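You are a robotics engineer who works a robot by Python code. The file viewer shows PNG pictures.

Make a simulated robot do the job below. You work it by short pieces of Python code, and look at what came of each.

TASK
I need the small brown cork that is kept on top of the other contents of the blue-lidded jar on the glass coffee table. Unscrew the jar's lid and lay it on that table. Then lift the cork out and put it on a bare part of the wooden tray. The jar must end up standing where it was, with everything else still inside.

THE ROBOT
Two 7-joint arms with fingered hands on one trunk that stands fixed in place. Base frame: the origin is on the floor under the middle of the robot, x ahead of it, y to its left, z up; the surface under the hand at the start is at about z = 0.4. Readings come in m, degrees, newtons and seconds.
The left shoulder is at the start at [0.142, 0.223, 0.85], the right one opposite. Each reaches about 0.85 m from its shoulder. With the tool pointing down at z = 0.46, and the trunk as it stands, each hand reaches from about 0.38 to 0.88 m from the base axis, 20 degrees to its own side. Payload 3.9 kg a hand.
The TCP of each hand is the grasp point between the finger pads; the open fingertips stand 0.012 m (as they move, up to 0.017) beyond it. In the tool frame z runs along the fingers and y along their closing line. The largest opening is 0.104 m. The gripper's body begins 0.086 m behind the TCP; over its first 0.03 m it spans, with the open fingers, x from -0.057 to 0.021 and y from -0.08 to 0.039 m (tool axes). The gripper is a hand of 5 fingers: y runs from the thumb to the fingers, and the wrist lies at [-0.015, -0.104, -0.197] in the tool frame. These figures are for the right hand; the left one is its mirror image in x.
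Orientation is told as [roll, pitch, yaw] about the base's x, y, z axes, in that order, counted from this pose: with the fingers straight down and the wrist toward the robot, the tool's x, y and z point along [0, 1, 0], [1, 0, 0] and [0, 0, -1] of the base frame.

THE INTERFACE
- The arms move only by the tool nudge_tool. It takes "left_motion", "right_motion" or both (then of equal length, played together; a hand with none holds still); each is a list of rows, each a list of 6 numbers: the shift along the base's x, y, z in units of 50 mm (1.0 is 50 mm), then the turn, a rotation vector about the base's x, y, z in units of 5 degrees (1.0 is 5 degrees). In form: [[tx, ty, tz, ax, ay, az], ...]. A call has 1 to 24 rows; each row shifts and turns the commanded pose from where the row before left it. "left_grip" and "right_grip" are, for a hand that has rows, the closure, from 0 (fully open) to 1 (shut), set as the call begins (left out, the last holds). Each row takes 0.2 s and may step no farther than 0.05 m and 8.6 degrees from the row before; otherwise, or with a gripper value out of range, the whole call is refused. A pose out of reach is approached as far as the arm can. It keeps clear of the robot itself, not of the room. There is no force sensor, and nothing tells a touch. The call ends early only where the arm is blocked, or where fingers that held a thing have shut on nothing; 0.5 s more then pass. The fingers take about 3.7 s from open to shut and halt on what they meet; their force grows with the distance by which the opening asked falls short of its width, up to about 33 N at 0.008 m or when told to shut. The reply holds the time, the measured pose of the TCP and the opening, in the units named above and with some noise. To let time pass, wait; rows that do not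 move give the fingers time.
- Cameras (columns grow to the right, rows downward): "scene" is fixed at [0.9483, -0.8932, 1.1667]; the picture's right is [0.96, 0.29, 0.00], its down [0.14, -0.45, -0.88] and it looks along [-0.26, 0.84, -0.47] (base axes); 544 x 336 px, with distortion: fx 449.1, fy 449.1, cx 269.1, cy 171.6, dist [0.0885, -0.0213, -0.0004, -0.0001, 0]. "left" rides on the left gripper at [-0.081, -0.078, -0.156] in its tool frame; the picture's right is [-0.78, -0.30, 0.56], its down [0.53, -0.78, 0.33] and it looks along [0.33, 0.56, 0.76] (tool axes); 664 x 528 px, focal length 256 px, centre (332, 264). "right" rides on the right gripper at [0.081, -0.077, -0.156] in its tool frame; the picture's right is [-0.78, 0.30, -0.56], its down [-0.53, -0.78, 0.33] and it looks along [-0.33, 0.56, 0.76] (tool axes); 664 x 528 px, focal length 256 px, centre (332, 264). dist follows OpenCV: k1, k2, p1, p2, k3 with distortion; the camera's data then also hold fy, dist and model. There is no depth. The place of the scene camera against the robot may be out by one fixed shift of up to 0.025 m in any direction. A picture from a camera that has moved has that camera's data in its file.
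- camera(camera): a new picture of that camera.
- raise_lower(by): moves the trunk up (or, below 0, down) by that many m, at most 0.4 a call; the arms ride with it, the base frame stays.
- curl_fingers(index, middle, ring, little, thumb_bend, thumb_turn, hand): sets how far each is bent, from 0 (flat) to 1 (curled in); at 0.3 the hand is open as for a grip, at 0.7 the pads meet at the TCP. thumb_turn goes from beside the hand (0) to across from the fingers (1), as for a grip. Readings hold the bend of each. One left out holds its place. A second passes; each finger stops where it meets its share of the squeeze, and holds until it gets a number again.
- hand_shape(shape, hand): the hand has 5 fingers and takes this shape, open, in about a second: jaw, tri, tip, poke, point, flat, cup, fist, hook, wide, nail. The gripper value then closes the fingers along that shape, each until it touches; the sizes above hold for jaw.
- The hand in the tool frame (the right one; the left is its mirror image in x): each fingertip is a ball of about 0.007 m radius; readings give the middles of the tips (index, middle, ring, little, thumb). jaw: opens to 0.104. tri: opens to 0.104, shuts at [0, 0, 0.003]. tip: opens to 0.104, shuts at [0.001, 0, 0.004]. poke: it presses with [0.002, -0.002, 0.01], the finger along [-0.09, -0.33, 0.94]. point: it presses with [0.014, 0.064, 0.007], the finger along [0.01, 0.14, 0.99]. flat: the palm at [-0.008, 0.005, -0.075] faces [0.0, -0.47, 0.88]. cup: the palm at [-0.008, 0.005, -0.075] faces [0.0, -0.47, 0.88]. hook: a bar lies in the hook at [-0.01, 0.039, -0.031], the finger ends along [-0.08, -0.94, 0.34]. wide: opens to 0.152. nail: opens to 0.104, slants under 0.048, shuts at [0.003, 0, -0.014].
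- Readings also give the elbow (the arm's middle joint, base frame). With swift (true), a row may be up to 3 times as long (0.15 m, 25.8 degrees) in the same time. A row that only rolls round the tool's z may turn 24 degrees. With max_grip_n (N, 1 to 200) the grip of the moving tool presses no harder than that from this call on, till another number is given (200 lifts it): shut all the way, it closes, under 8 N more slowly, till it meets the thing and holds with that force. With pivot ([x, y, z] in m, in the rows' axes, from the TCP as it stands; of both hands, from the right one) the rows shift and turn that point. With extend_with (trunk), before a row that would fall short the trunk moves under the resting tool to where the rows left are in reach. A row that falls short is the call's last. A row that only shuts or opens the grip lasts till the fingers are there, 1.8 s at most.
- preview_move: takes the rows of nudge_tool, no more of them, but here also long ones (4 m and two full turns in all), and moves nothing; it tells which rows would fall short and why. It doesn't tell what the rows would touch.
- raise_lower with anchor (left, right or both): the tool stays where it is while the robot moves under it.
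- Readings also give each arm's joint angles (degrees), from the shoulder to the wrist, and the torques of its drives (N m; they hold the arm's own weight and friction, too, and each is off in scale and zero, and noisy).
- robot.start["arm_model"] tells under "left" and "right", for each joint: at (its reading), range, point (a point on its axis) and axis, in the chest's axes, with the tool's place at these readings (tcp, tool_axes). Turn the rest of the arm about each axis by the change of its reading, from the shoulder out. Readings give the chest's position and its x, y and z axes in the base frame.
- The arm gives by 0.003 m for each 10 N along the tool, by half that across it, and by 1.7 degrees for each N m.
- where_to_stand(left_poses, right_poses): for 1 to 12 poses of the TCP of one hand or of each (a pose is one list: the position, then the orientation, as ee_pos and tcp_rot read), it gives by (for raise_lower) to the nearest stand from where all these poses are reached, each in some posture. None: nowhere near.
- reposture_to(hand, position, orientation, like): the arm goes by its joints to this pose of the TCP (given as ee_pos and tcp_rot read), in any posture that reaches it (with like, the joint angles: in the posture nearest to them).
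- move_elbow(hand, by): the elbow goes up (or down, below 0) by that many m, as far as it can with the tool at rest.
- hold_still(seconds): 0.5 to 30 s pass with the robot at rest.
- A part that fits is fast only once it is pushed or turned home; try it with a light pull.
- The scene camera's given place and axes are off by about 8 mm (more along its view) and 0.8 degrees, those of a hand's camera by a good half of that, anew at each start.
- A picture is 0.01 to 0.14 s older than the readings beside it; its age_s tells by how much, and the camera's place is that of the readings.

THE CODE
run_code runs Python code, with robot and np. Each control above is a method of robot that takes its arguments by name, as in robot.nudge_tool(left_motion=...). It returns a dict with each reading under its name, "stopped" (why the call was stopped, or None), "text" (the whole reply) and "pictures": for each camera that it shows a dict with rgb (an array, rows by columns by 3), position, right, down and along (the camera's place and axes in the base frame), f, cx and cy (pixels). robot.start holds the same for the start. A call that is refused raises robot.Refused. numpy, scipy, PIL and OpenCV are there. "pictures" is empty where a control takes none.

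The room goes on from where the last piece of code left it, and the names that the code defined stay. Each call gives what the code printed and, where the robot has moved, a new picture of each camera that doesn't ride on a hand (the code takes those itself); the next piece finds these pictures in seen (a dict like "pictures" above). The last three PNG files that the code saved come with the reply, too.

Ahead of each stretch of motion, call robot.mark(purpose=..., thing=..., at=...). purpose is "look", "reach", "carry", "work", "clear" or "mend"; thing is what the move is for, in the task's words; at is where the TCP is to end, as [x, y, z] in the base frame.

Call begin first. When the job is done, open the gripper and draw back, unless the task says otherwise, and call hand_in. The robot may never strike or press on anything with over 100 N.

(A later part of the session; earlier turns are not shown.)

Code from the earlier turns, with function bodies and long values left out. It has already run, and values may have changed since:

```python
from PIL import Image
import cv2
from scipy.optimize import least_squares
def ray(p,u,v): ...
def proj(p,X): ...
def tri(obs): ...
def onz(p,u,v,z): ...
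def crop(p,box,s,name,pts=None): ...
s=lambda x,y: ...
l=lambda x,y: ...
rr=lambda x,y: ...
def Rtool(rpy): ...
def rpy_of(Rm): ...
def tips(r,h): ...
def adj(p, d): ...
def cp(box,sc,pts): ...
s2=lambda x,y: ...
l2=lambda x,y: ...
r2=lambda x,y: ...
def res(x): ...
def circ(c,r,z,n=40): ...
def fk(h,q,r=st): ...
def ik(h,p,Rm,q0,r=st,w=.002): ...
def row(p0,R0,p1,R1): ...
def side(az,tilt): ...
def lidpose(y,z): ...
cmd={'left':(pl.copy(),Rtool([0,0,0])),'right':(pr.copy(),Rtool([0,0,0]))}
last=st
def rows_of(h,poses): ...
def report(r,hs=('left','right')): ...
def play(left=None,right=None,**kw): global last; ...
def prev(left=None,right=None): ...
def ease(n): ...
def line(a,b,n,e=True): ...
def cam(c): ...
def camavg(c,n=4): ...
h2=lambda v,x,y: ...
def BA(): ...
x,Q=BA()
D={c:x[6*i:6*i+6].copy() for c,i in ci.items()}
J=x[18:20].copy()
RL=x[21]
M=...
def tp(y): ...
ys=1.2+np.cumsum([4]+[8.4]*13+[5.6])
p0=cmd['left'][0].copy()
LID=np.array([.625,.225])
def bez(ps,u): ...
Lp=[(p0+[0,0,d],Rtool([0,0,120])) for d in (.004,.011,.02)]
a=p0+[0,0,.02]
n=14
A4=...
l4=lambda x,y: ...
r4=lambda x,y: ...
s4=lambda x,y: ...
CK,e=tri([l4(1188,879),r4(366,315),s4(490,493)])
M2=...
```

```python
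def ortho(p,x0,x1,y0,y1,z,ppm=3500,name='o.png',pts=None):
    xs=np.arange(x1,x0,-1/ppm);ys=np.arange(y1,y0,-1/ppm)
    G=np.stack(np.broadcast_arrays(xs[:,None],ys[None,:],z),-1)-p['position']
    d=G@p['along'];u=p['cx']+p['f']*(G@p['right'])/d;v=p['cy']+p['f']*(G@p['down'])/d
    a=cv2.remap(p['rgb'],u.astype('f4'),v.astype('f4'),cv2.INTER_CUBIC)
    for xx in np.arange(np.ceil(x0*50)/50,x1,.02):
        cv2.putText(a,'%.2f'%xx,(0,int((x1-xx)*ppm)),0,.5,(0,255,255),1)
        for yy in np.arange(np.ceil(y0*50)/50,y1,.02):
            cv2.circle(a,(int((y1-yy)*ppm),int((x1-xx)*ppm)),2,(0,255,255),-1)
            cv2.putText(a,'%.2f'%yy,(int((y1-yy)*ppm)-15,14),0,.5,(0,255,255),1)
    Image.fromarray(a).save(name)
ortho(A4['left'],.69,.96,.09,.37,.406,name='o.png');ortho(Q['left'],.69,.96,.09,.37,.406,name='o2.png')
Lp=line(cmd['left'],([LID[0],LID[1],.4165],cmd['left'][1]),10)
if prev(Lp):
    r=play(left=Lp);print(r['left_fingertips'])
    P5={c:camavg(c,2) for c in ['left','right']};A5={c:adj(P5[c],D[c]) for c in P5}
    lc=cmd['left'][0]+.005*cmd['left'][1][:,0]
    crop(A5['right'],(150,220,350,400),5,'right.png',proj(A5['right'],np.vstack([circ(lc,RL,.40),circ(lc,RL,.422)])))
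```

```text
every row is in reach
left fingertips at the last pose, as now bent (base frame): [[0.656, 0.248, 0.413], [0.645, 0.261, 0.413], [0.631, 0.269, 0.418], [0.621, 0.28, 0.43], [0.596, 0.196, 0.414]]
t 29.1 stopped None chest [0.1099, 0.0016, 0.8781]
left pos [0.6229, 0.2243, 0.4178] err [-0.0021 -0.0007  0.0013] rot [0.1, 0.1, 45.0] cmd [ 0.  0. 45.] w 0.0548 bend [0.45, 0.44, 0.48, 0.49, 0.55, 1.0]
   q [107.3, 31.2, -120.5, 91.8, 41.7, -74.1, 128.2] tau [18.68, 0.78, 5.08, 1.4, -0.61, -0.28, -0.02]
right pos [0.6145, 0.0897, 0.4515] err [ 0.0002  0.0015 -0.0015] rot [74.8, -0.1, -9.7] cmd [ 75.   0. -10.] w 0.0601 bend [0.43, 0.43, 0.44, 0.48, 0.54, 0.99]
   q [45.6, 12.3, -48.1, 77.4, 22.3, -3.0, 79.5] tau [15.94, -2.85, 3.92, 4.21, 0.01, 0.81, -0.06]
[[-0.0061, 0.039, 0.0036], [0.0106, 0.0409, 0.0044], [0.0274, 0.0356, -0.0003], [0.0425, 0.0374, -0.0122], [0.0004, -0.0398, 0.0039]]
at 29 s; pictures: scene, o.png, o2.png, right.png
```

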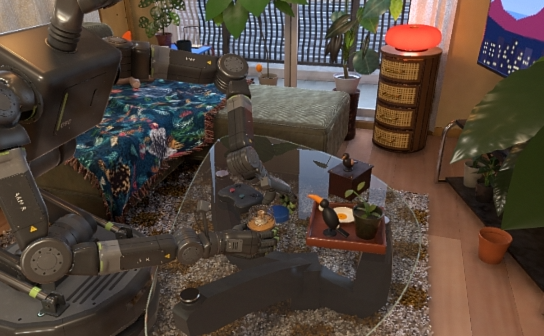

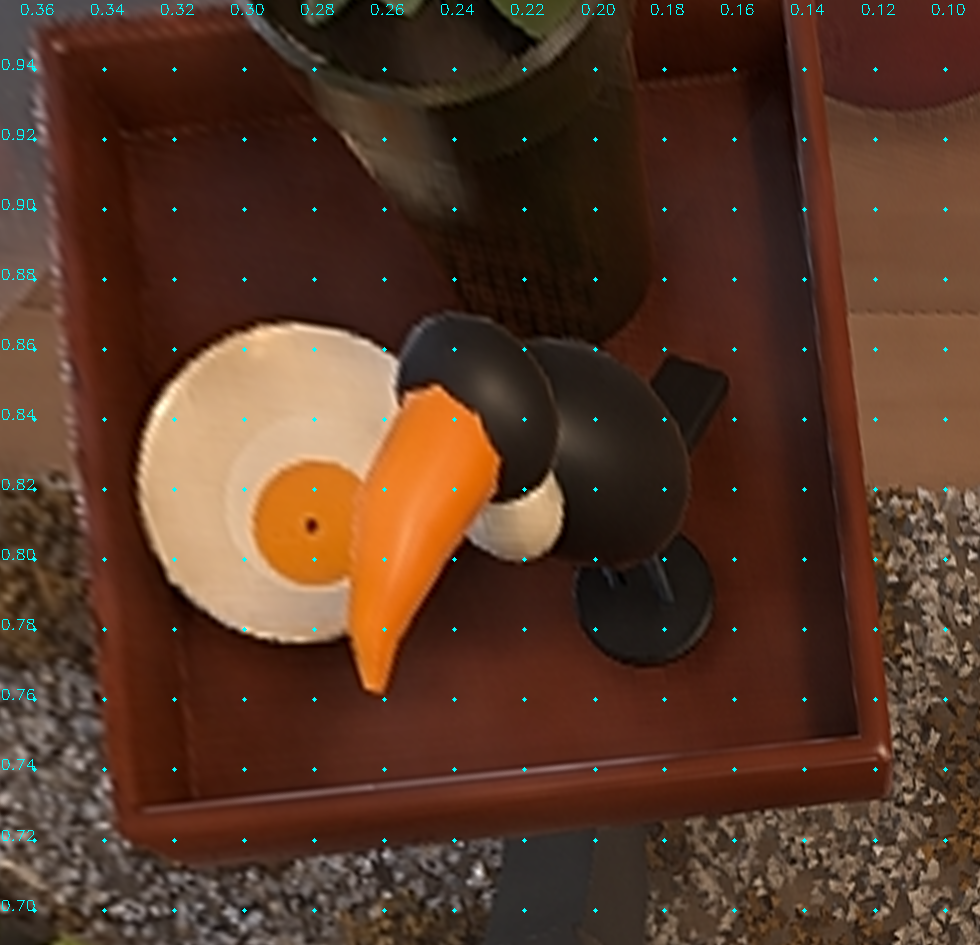

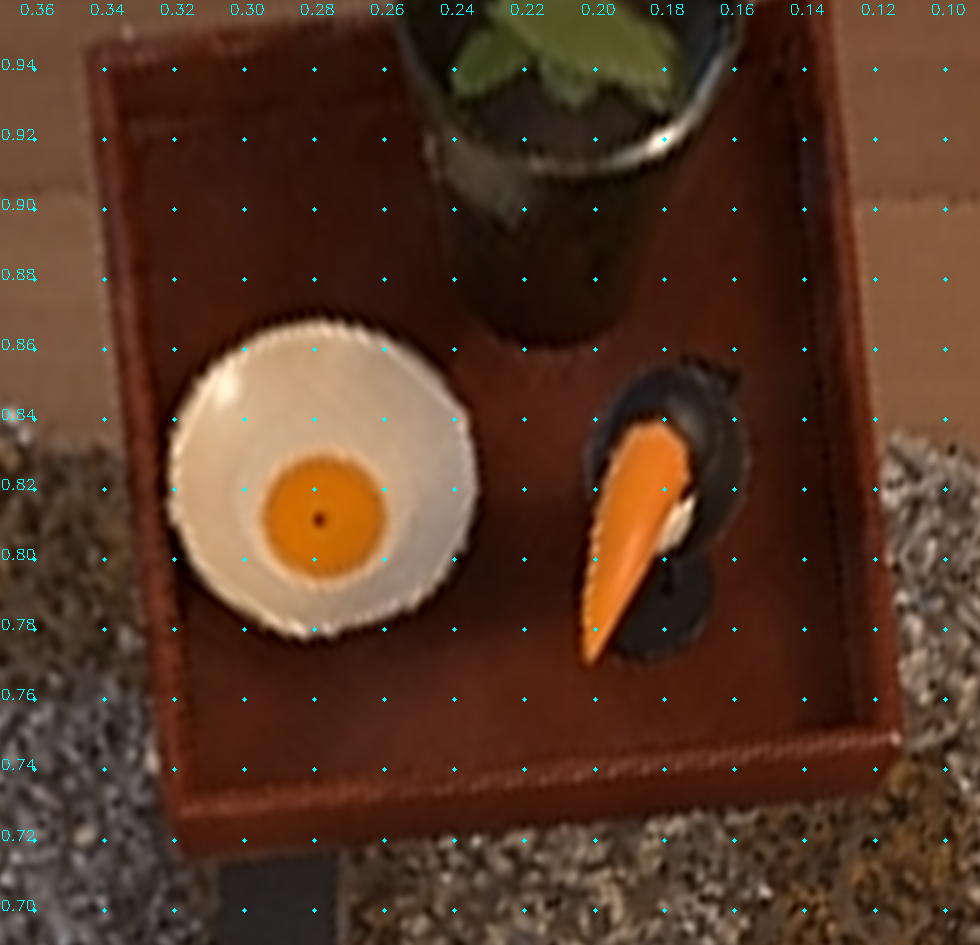

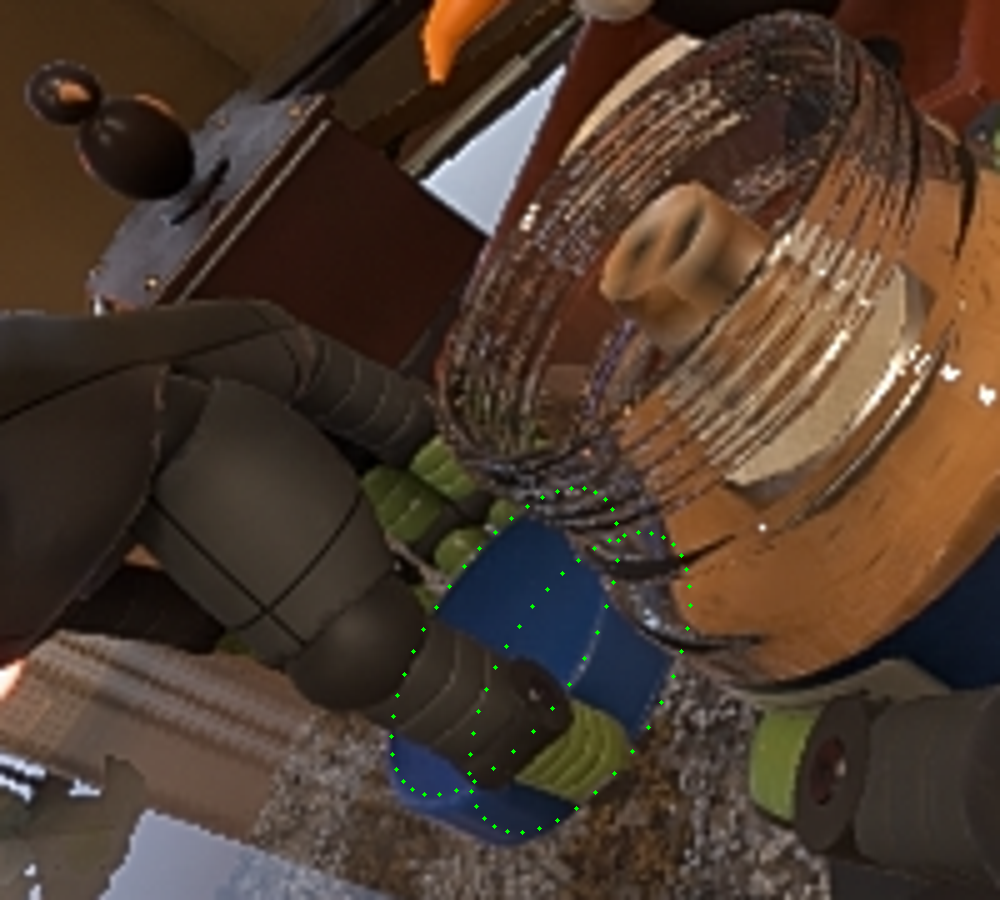

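```python
r=play(left=[(cmd['left'][0]+[0,0,-.0018],cmd['left'][1])])
robot.mark(purpose='clear',thing="jar's lid",at=cmd['left'][0].tolist())
r=play(left=[cmd['left']],left_grip=.1)
p0=cmd['left'][0].copy();YC=-25
Lp=[(p0+[0,0,d],Rtool([0,0,45])) for d in (.005,.016,.032)]
a=p0+[0,0,.032];e=np.array([CK[0],CK[1],.565]);n=14
for u,v in zip(np.sin(np.arange(1,n+1)/n*np.pi/2)*.5+.5*ease(n),ease(n)):
    Lp.append((bez([a,a+[0,0,.12],[a[0],a[1]-.02,.59],e+[0,0,.03],e],u),Rtool([0,0,45+(YC-45)*v])))
print(np.array([p for p,_ in Lp]))
if r['left_gripper_width']>.085 and prev(Lp):
    robot.mark(purpose='reach',thing='small brown cork',at=e.tolist())
    r=play(left=Lp)
    r=robot.hand_shape(shape='tip',hand='left');report(r,['left']);print(r['left_fingertips'])
    P6={c:camavg(c,3) for c in ['left','right','scene']};A6={c:adj(P6[c],D[c]) for c in P6};r6=r
    crop(A6['left'],(0,0,664,528),2,'left.png');crop(A6['right'],(0,0,400,400),3,'right.png',proj(A6['right'],tips(r,'left')));crop(A6['scene'],(200,130,330,260),8,'s.png')
```

```text
t 29.7 stopped None chest [0.1099, 0.0015, 0.8781]
left pos [0.6225, 0.2244, 0.4151] err [-0.0025 -0.0006  0.0004] rot [0.1, 0.1, 45.0] cmd [ 0.  0. 45.] w 0.0548 bend [0.45, 0.44, 0.48, 0.49, 0.55, 1.0]
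   q [107.0, 31.2, -120.5, 91.7, 41.5, -74.0, 128.3] tau [18.82, 0.49, 5.34, 1.57, -0.64, -0.29, 0.01]
right pos [0.6145, 0.0897, 0.4515] err [ 0.0002  0.0015 -0.0015] rot [74.8, 0.0, -9.7] cmd [ 75.   0. -10.] w 0.0601 bend [0.43, 0.43, 0.44, 0.48, 0.54, 0.99]
   q [45.7, 12.3, -48.1, 77.4, 22.3, -3.0, 79.5] tau [15.84, -1.92, 4.03, 4.41, -0.06, 0.73, -0.05]
t 31.3 stopped None chest [0.1099, 0.0015, 0.8781]
left pos [0.6228, 0.2247, 0.4146] err [-0.0022 -0.0003 -0.0001] rot [0.1, 0.1, 45.0] cmd [ 0.  0. 45.] w 0.0961 bend [0.34, 0.34, 0.34, 0.35, 0.33, 0.98]
   q [107.0, 31.2, -120.5, 91.5, 41.5, -73.9, 128.3] tau [19.09, 1.11, 5.18, 1.83, -0.61, -0.36, 0.03]
right pos [0.6146, 0.0897, 0.4515] err [ 0.0003  0.0015 -0.0015] rot [74.8, -0.1, -9.7] cmd [ 75.   0. -10.] w 0.0601 bend [0.43, 0.43, 0.44, 0.48, 0.54, 0.99]
   q [45.7, 12.3, -48.1, 77.4, 22.3, -2.9, 79.5] tau [15.98, -1.72, 3.73, 4.39, -0.05, 0.77, -0.06]
[[0.625  0.225  0.4197]
 [0.625  0.225  0.4307]
 [0.625  0.225  0.4467]
 [0.625  0.2244 0.4748]
 [0.6249 0.222  0.503 ]
 [0.6246 0.2162 0.5284]
 [0.6239 0.2062 0.5494]
 [0.6229 0.1915 0.5651]
 [0.6214 0.1728 0.5756]
 [0.6197 0.152  0.5814]
 [0.6179 0.1315 0.5831]
 [0.6163 0.1138 0.5818]
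 [0.6151 0.1006 0.5784]
 [0.6143 0.0925 0.5739]
 [0.614  0.0888 0.5695]
 [0.6139 0.0878 0.5662]
 [0.6139 0.0877 0.565 ]]
every row is in reach
left fingertips at the last pose, as now bent (base frame): [[0.659, 0.059, 0.561], [0.667, 0.074, 0.562], [0.674, 0.089, 0.566], [0.679, 0.103, 0.583], [0.563, 0.11, 0.563]]
t 35.1 stopped None chest [0.1102, 0.0021, 0.8802]
left pos [0.6135, 0.0862, 0.5655] err [-0.0004 -0.0015  0.0005] rot [-0.1, 0.2, -24.9] cmd [  0.   0. -25.] w 0.0961 bend [0.34, 0.34, 0.34, 0.35, 0.33, 0.98]
   q [126.0, 35.5, -118.0, 108.6, 50.8, -45.4, 69.3] tau [19.16, -0.05, 6.66, 0.89, -0.42, 0.29, -0.05]
right pos [0.6146, 0.0897, 0.4514] err [ 0.0003  0.0015 -0.0016] rot [74.8, 0.0, -9.7] cmd [ 75.   0. -10.] w 0.0601 bend [0.43, 0.43, 0.44, 0.48, 0.54, 0.99]
   q [45.7, 12.2, -48.3, 77.1, 22.4, -2.7, 79.5] tau [16.23, -2.72, 3.84, 4.23, -0.05, 0.85, -0.04]
t 36.0 stopped None chest [0.1101, 0.0021, 0.8802]
left pos [0.6135, 0.0861, 0.5658] err [-0.0004 -0.0016  0.0008] rot [-0.1, 0.1, -24.9] cmd [  0.   0. -25.] w 0.0987 bend [0.31, 0.92, 0.93, 0.93, 0.33, 0.98]
   q [126.0, 35.5, -118.0, 108.6, 50.7, -45.5, 69.4] tau [18.87, 0.12, 6.6, 1.13, -0.47, 0.28, -0.03]
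[[-0.0006, 0.0577, 0.0033], [0.0086, -0.0029, -0.046], [0.0249, -0.0068, -0.0518], [0.0365, -0.0091, -0.0562], [-0.0001, -0.0591, 0.0023]]
at 36 s; pictures: scene, left.png, right.png, s.png
```

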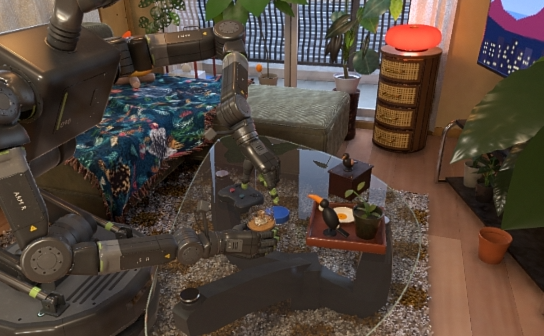

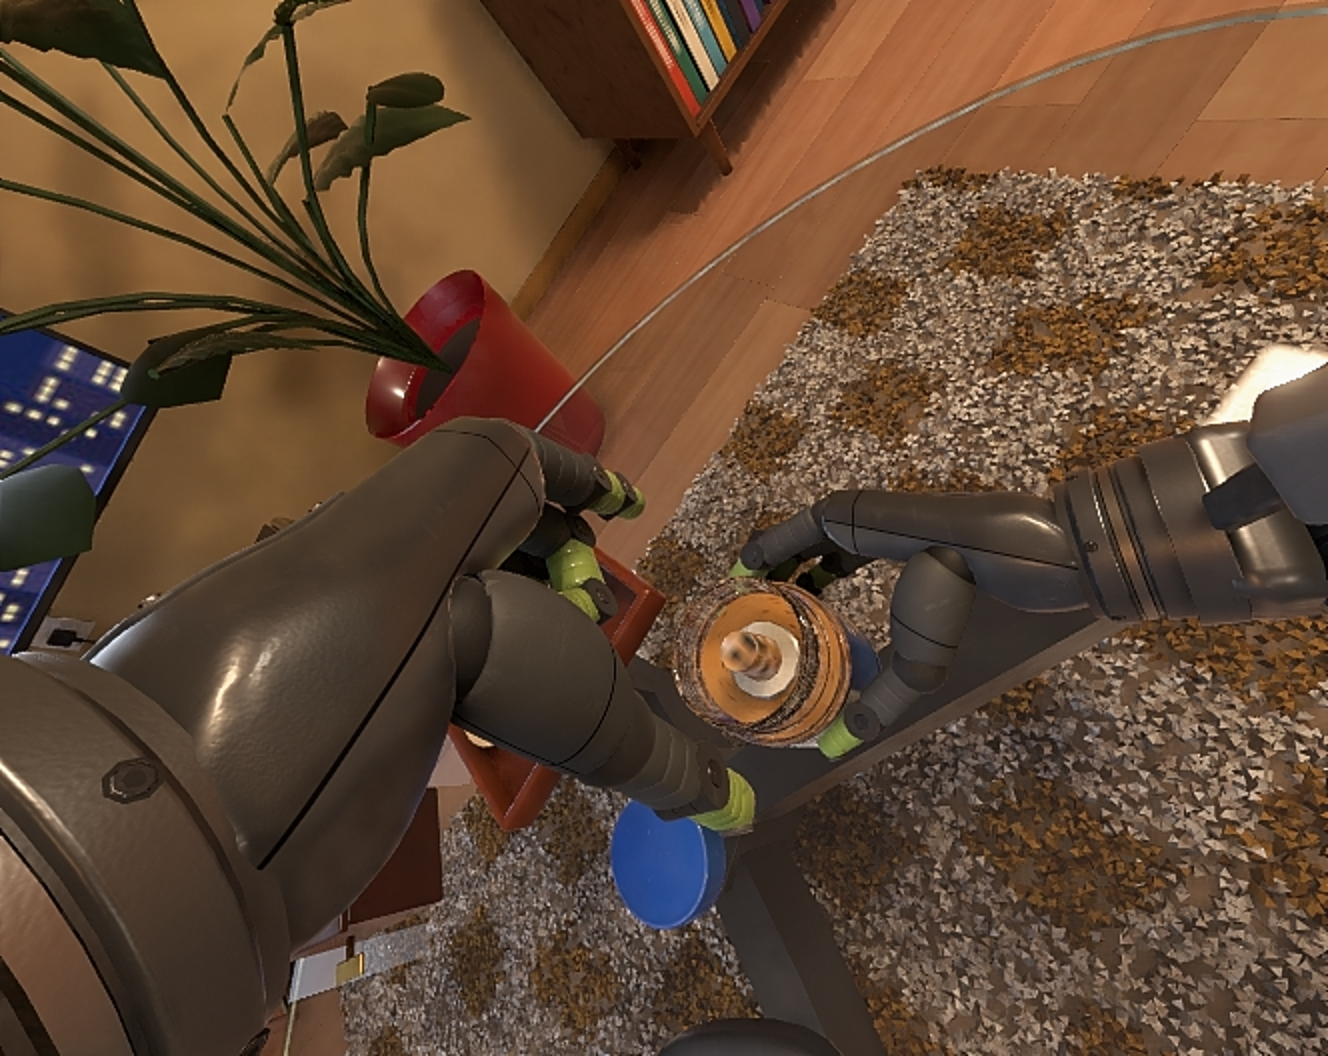

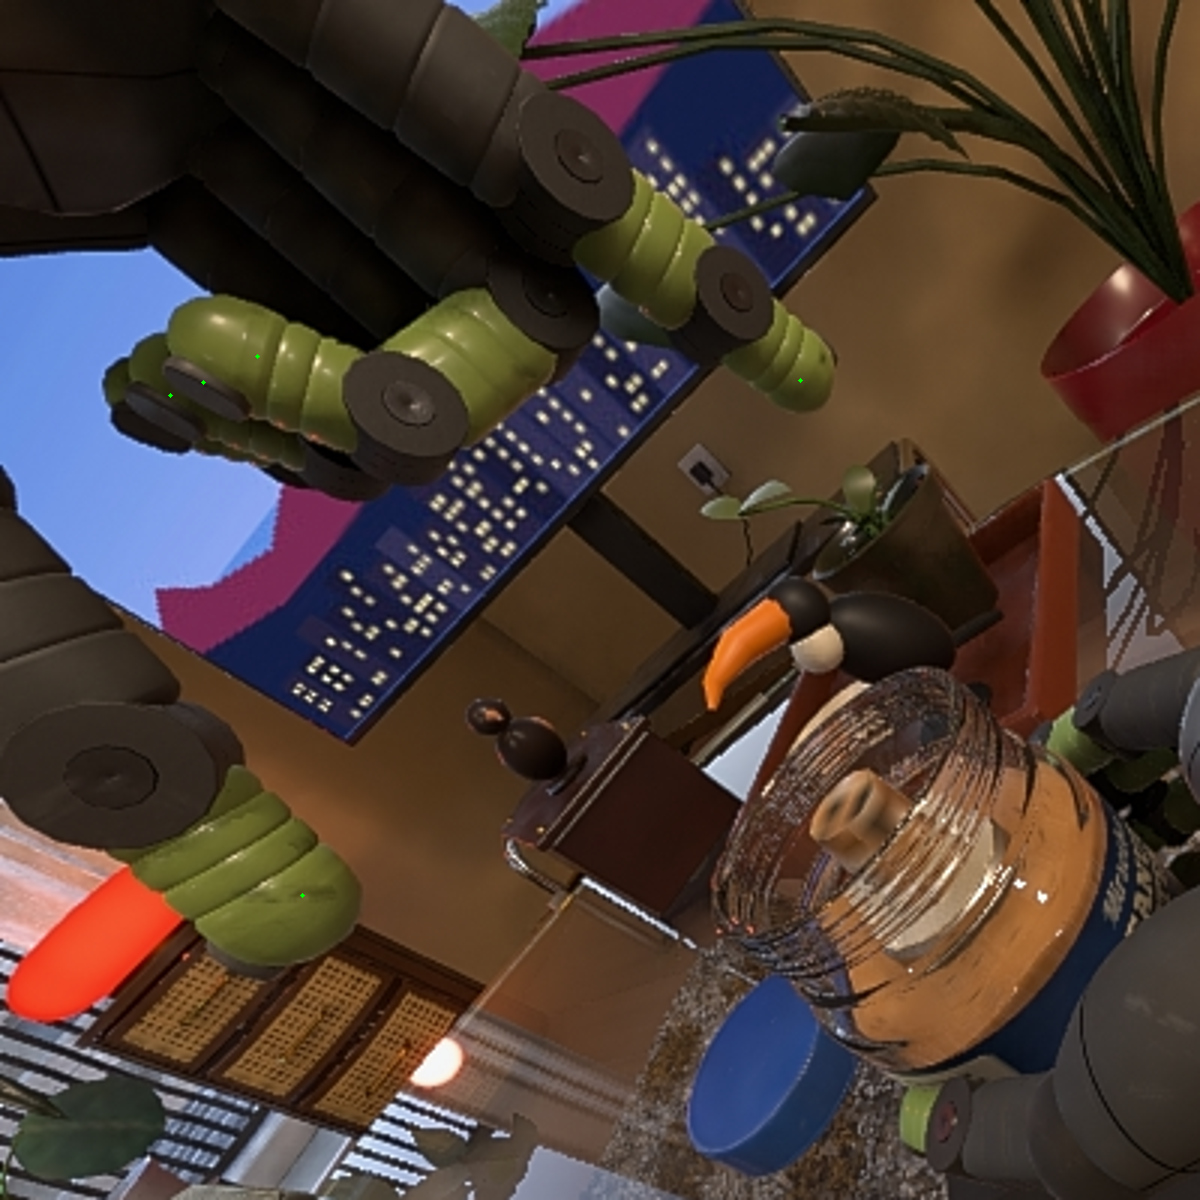

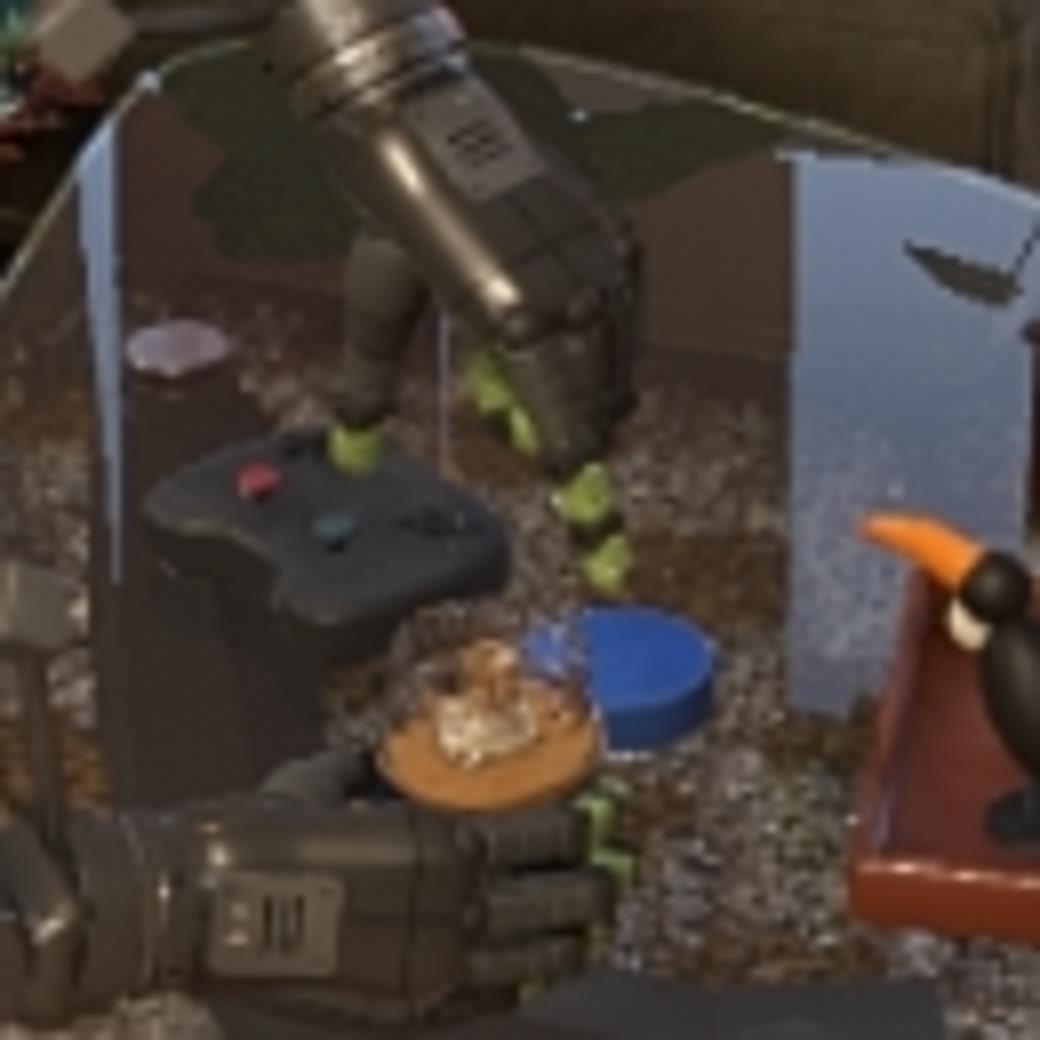

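```python
Lp=line(cmd['left'],([CK[0],CK[1],.530],cmd['left'][1]),13)
robot.mark(purpose='reach',thing='small brown cork',at=[CK[0],CK[1],.503])
r=play(left=Lp,left_grip=.74);print(r['left_fingertips'])
def plane(p,o,ax,ay,rx,ry,ppm=8000,name='o.png',marks=None):
    xs=np.arange(rx[0],rx[1],1/ppm);ys=np.arange(ry[1],ry[0],-1/ppm)
    G=o+xs[None,:,None]*ax+ys[:,None,None]*ay-p['position']
    d=G@p['along'];u=p['cx']+p['f']*(G@p['right'])/d;v=p['cy']+p['f']*(G@p['down'])/d
    a=cv2.remap(p['rgb'],u.astype('f4'),v.astype('f4'),cv2.INTER_CUBIC)
    a=(255*(a/255.)**.7).astype(np.uint8)
    for xx in np.arange(np.ceil(rx[0]*100)/100,rx[1],.01):
        cv2.putText(a,'%d'%round(xx*1000),(int((xx-rx[0])*ppm)-10,14),0,.5,(0,255,255),1)
        for yy in np.arange(np.ceil(ry[0]*100)/100,ry[1],.01):
            cv2.circle(a,(int((xx-rx[0])*ppm),int((ry[1]-yy)*ppm)),2,(0,255,255),-1)
            cv2.putText(a,'%d'%round(yy*1000),(0,int((ry[1]-yy)*ppm)),0,.5,(0,255,255),1)
    if marks is not None:
        for m in marks:cv2.circle(a,(int(((m-o)@ax-rx[0])*ppm),int((ry[1]-(m-o)@ay)*ppm)),int(.007*ppm),(255,0,0),1)
    Image.fromarray(a).save(name)
P7={c:camavg(c,3) for c in ['left','right']};A7={c:adj(P7[c],D[c]) for c in P7}
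r7=robot.camera(camera='scene');print(r7['left_fingertips'],r7['left_gripper_width']);T=tips(r7,'left');print(T)
ty=cmd['left'][1][:,1];Z=np.array([0,0,1.]);O=np.array([CK[0],CK[1],0])
plane(A7['right'],O,ty,Z,(-.065,.065),(.47,.61),name='o.png',marks=T[[0,4]])
plane(A7['left'],O,ty,Z,(-.065,.065),(.47,.61),name='o2.png',marks=T[[0,4]])
M2=np.vstack([circ(CK,.009,CK[2],12),circ(CK,.009,CK[2]-.03,12),circ(J,.0325,.510),circ(J,.029,.510),T[[0,4]]])
crop(A7['left'],(280,240,440,400),7,'left.png',proj(A7['left'],M2))
```

```text
t 40.3 stopped None chest [0.1101, 0.0021, 0.8803]
left pos [0.6115, 0.0875, 0.5326] err [-0.0024 -0.0002  0.0026] rot [-0.1, 0.1, -24.9] cmd [  0.   0. -25.] w 0.0281 bend [0.6, 0.93, 0.95, 0.96, 0.59, 1.0]
   q [121.5, 34.6, -118.8, 106.5, 45.1, -43.9, 72.0] tau [18.35, 0.57, 6.43, 1.65, -0.55, 0.2, 0.05]
right pos [0.6146, 0.0897, 0.4515] err [ 0.0003  0.0015 -0.0015] rot [74.8, 0.0, -9.7] cmd [ 75.   0. -10.] w 0.0601 bend [0.43, 0.43, 0.44, 0.48, 0.54, 0.99]
   q [45.7, 12.2, -48.3, 77.0, 22.4, -2.7, 79.5] tau [16.05, -2.51, 3.72, 4.54, 0.01, 0.82, -0.04]
[[-0.0001, 0.0199, 0.0041], [0.0095, -0.0046, -0.0473], [0.0242, -0.0067, -0.0551], [0.036, -0.0075, -0.0616], [-0.0001, -0.0215, 0.0032]]
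Traceback (most recent call last):
  File "code19", line 20, in <module>
    r7=robot.camera(camera='scene');print(r7['left_fingertips'],r7['left_gripper_width']);T=tips(r7,'left');print(T)
                                          ~~^^^^^^^^^^^^^^^^^^^
KeyError: 'left_fingertips'
at 40 s; pictures: scene
```

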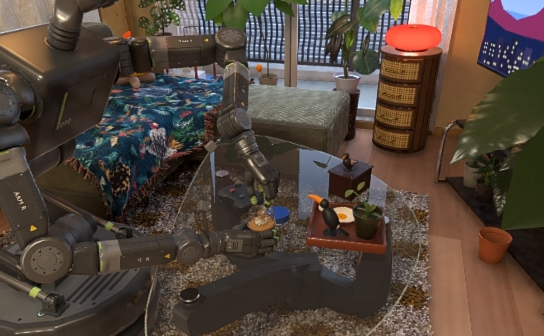

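```python
r7=last;T=tips(r7,'left');print(T)
ty=cmd['left'][1][:,1];Z=np.array([0,0,1.]);O=np.array([CK[0],CK[1],0])
plane(A7['right'],O,ty,Z,(-.065,.065),(.47,.61),name='o.png',marks=T[[0,4]])
plane(A7['left'],O,ty,Z,(-.065,.065),(.47,.61),name='o2.png',marks=T[[0,4]])
M2=np.vstack([circ(CK,.009,CK[2],12),circ(CK,.009,CK[2]-.03,12),circ(J,.0325,.510),circ(J,.029,.510),T[[0,4]]])
crop(A7['left'],(280,240,440,400),7,'left.png',proj(A7['left'],M2))
```

```text
[[0.6295 0.079  0.5285]
 [0.6114 0.0981 0.5799]
 [0.6157 0.1123 0.5877]
 [0.62   0.1234 0.5942]
 [0.5919 0.0965 0.5294]]
at 40 s; pictures: o.png, o2.png, left.png
```

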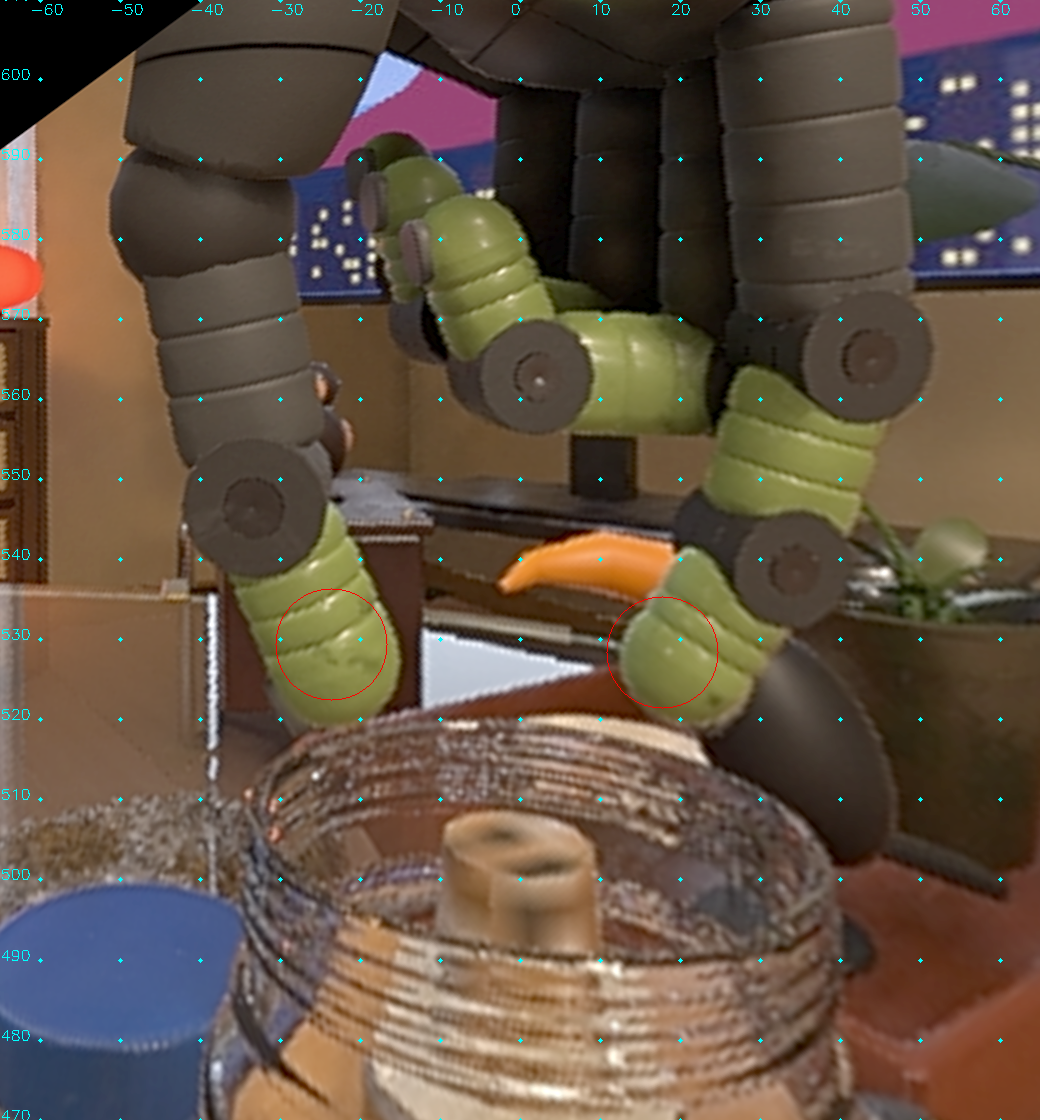

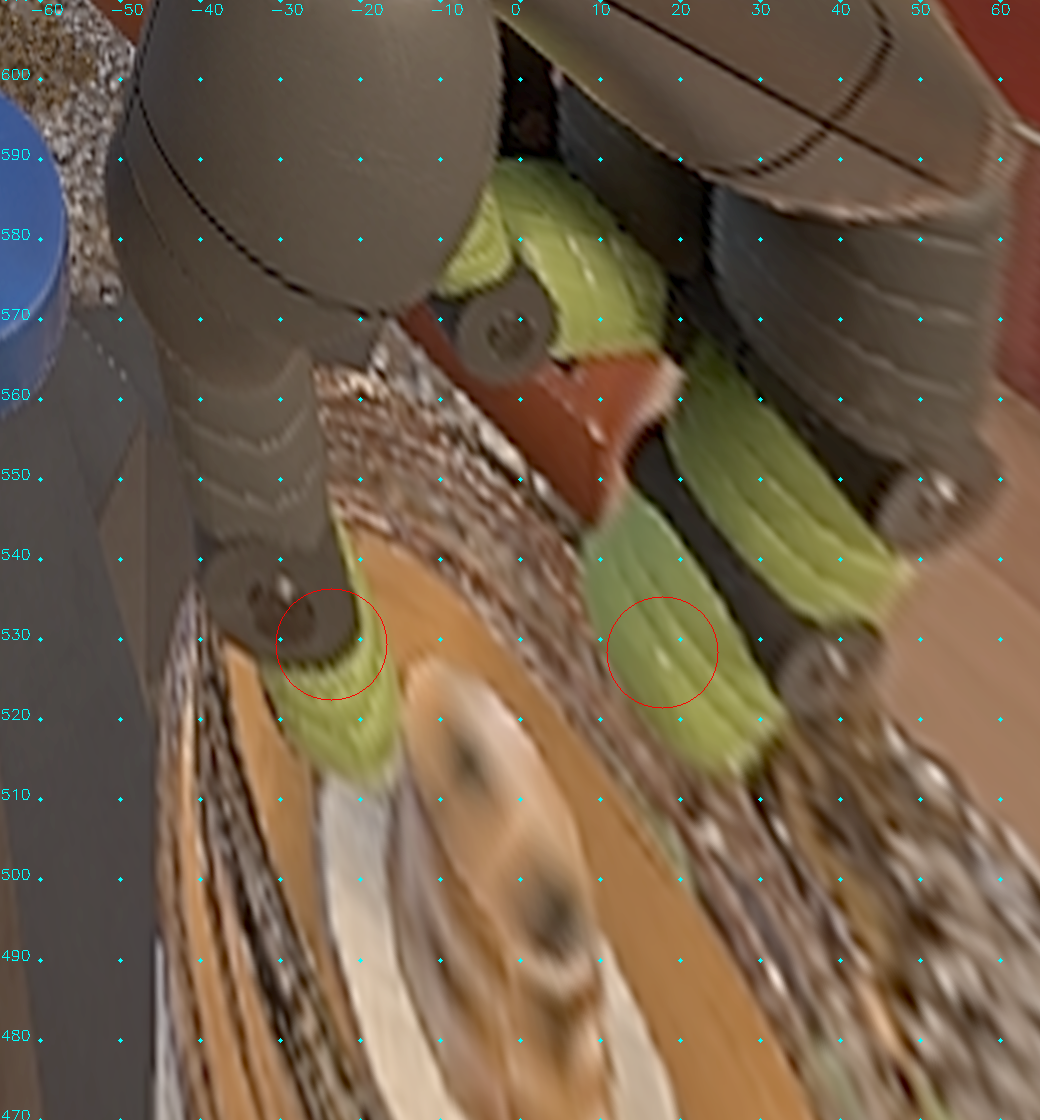

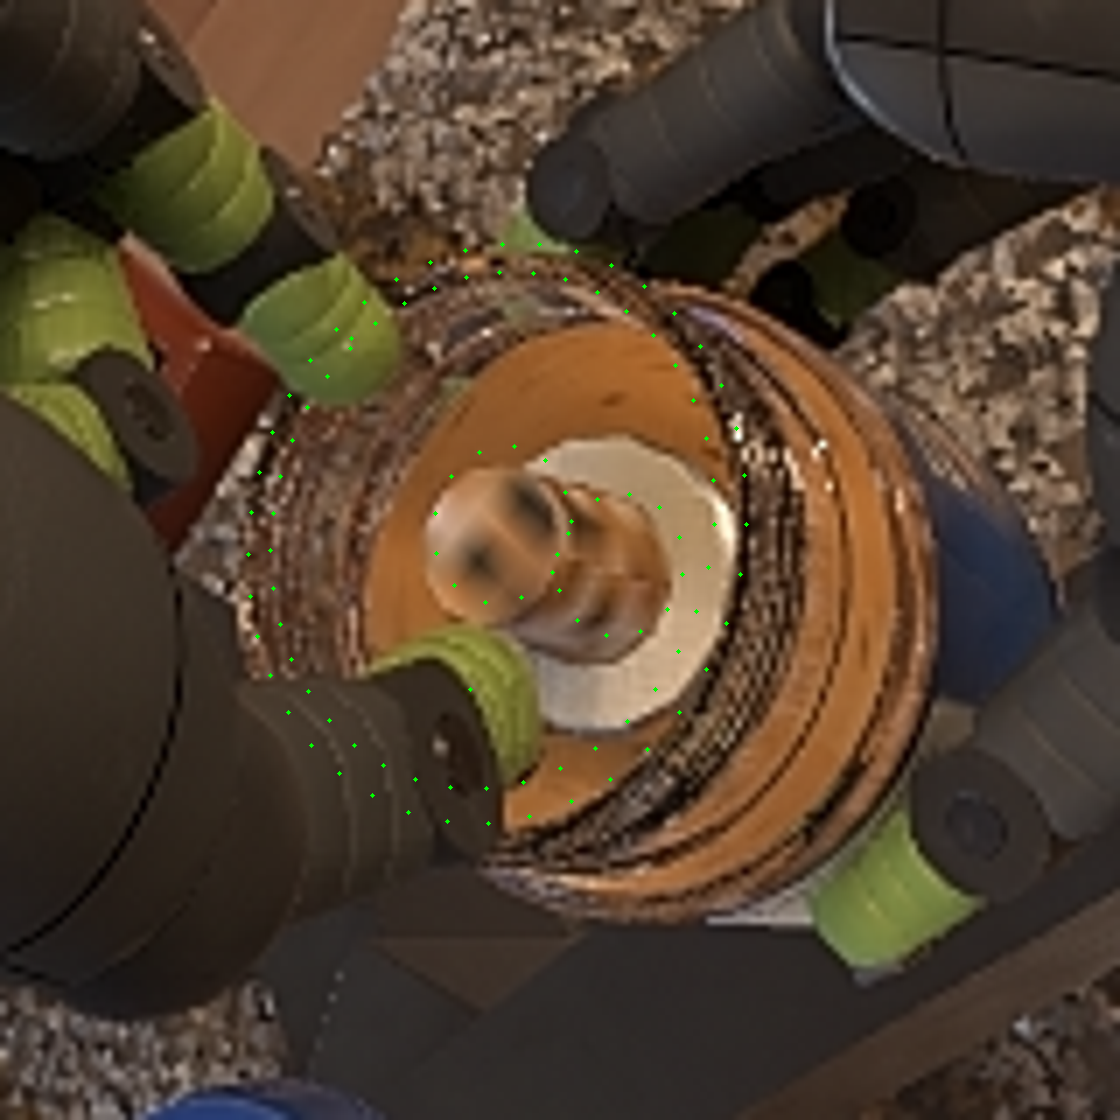

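```python
def pv(p,a,z):
    u,v=proj(p,O+ty*a/1000+Z*z/1000)[0];return (p,u,v)
Rm=Rtool(r7['left_tcp_rot']);tcp=np.array(r7['left_ee_pos'])
for n,a,b in [('DIP',(37.8,525.5),(34,538.5)),('PIP',(52.3,547.5),(44,565.5)),('thumbIP',(-30,534),(-33.3,546.7)),('midDIP',(-1.8,568.7),(2.2,562.7))]:
    X,e=tri([pv(A7['left'],*a),pv(A7['right'],*b)]);print(n,Rm.T@(X-tcp),e)
l7=lambda x,y:(A7['left'],280+x/7-.5,240+y/7-.5)
l4c=lambda x,y:(A4['left'],480+x/5-.5,335+y/5-.5)
for n,a,b,c in [('spot1',(480,563),(-2.5,505.4),(540,510)),('spot2',(530,500),(3,501.8),(695,582)),('centre',(494,546),(-.2,504.7),(583,525))]:
    X,e=tri([l7(*a),pv(A7['right'],*b),l4c(*c)]);print(n,X,Rm.T@(X-tcp),e)
print('rim L4 inner',np.array([onz(*l4c(u,v),.509)[:2] for u,v in [(135,400),(420,120),(750,195),(330,780),(750,950)]]))
def fitrim(obs):
    def f(x):return [np.linalg.norm(onz(*o,x[2])[:2]-x[:2])-x[3] for o in obs]
    s_=least_squares(f,[J[0],J[1],.51,.032],x_scale=.01);return s_.x,s_.fun
r4c=lambda x,y:(A4['right'],225+x/7-.5,210+y/7-.5)
print(fitrim([r4c(*a) for a in [(580,86),(655,150),(610,340),(470,520),(300,670),(150,715),(85,610),(165,420),(290,260),(470,122)]]+[l7(*a) for a in [(238,590),(290,400),(510,252),(700,345),(745,520),(650,760),(500,840)]]))
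crop(A7['right'],(225,210,385,370),7,'right.png')
```

```text
DIP [-0.0062  0.031  -0.0071] [array([-0.3, -1.5]), array([-0.7,  2.1])]
PIP [-0.0095  0.0386 -0.0328] [array([-0.2, -1.4]), array([-0.5,  2. ])]
thumbIP [-0.0061 -0.032  -0.0151] [array([-0.2, -0.5]), array([-0.3,  0.6])]
midDIP [ 0.0056  0.0051 -0.0297] [array([-0.2, -0.8]), array([-0.3,  1.1])]
spot1 [0.6128 0.0906 0.5054] [ 0.0033 -0.0001  0.0272] [array([ 1.9, -1.9]), array([-1.4, -0.5]), array([-5.3, -2.5])]
spot2 [0.6122 0.0815 0.5057] [-0.0051  0.0032  0.0269] [array([ 1.6, -1.6]), array([-1. , -0.9]), array([-5.8, -2.2])]
centre [0.613  0.0879 0.5056] [0.0011 0.0012 0.027 ] [array([ 1.5, -2.3]), array([-1.5,  0.1]), array([-5.2, -2.3])]
rim L4 inner [[0.6074 0.1167]
 [0.6411 0.1012]
 [0.6431 0.081 ]
 [0.5856 0.0985]
 [0.5899 0.0752]]
(array([0.6154, 0.0894, 0.5082, 0.0337]), array([ 0.0007,  0.0005,  0.0013, -0.0002,  0.0001, -0.0006, -0.0002, -0.    ,  0.0008,  0.0004,  0.0003, -0.0015, -0.0014, -0.0002, -0.0005,
        0.0001,  0.0005]))
at 40 s; pictures: right.png
```

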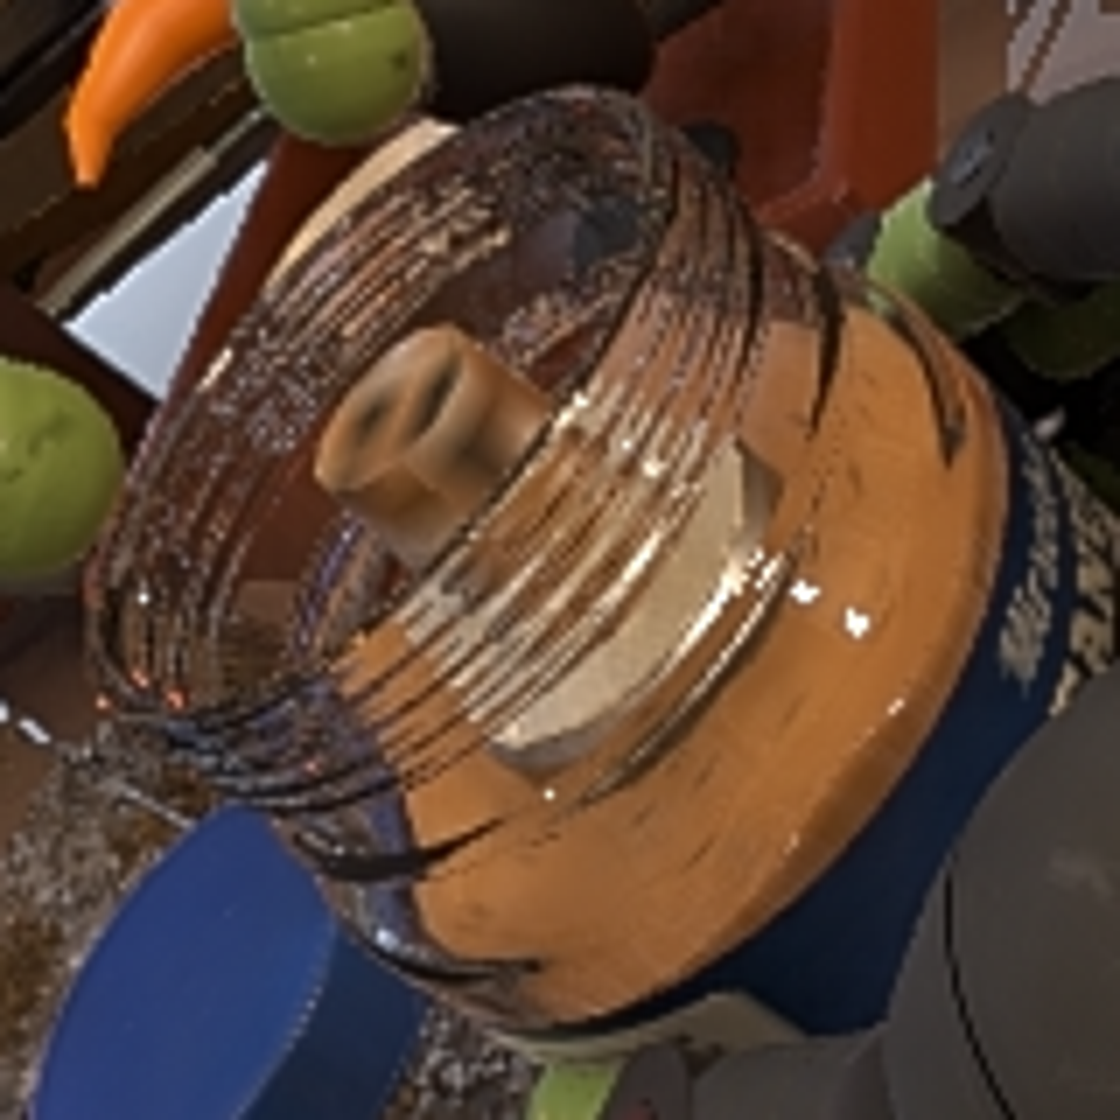

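```python
Xl=onz(*l7(494,546),.5055);print('left only',Xl,Rm.T@(Xl-tcp))
X2,e=tri([l7(494,546),pv(A7['right'],-.2,504.7)]);print('L+R',X2,Rm.T@(X2-tcp),e)
dx=float(np.clip((Rm.T@(X2-tcp))[0],0,.002))
tgt=cmd['left'][0]+Rm[:,0]*dx+[0,0,-.015]
r=play(left=line(cmd['left'],(tgt,cmd['left'][1]),5),left_grip=.785);print(r['left_fingertips'])
def look():
    global A8,T
    A8={c:adj(camavg(c,3),D[c]) for c in ['left','right']};T=tips(last,'left');print(T[[0,4]])
    plane(A8['right'],O,ty,Z,(-.05,.05),(.47,.56),ppm=10000,name='o.png',marks=T[[0,4]])
    mid=T[[0,4]].mean(0)
    crop(A8['left'],(280,240,440,400),7,'left.png',proj(A8['left'],np.vstack([circ(mid,.009,.5055,12),T[[0,4]]])))
look()
```

```text
left only [0.6129 0.0902 0.5055] [0.0031 0.0002 0.0271]
L+R [0.6151 0.0904 0.5031] [0.0042 0.0021 0.0295] [array([-0.4, -0.9]), array([-0.4,  1.2])]
t 41.8 stopped None chest [0.1101, 0.002, 0.8803]
left pos [0.6148, 0.088, 0.5165] err [ 0.0001 -0.0015  0.0015] rot [-0.1, 0.1, -24.9] cmd [  0.   0. -25.] w 0.0228 bend [0.61, 0.93, 0.95, 0.96, 0.61, 1.0]
   q [119.2, 34.4, -118.8, 104.9, 43.0, -43.1, 72.3] tau [18.15, 0.57, 6.71, 1.69, -0.58, 0.28, 0.02]
right pos [0.6146, 0.0897, 0.4515] err [ 0.0003  0.0015 -0.0015] rot [74.8, 0.0, -9.7] cmd [ 75.   0. -10.] w 0.0601 bend [0.43, 0.43, 0.44, 0.48, 0.54, 0.99]
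   q [45.7, 12.2, -48.3, 77.0, 22.4, -2.7, 79.5] tau [15.91, -2.73, 3.75, 4.42, -0.05, 0.83, -0.04]
[[0.0008, 0.018, 0.0039], [0.0095, -0.0046, -0.0473], [0.0242, -0.0067, -0.0551], [0.0359, -0.008, -0.0626], [-0.0008, -0.0188, 0.0031]]
[[0.6315 0.0811 0.5126]
 [0.5974 0.0952 0.5134]]
at 42 s; pictures: scene, o.png, left.png
```

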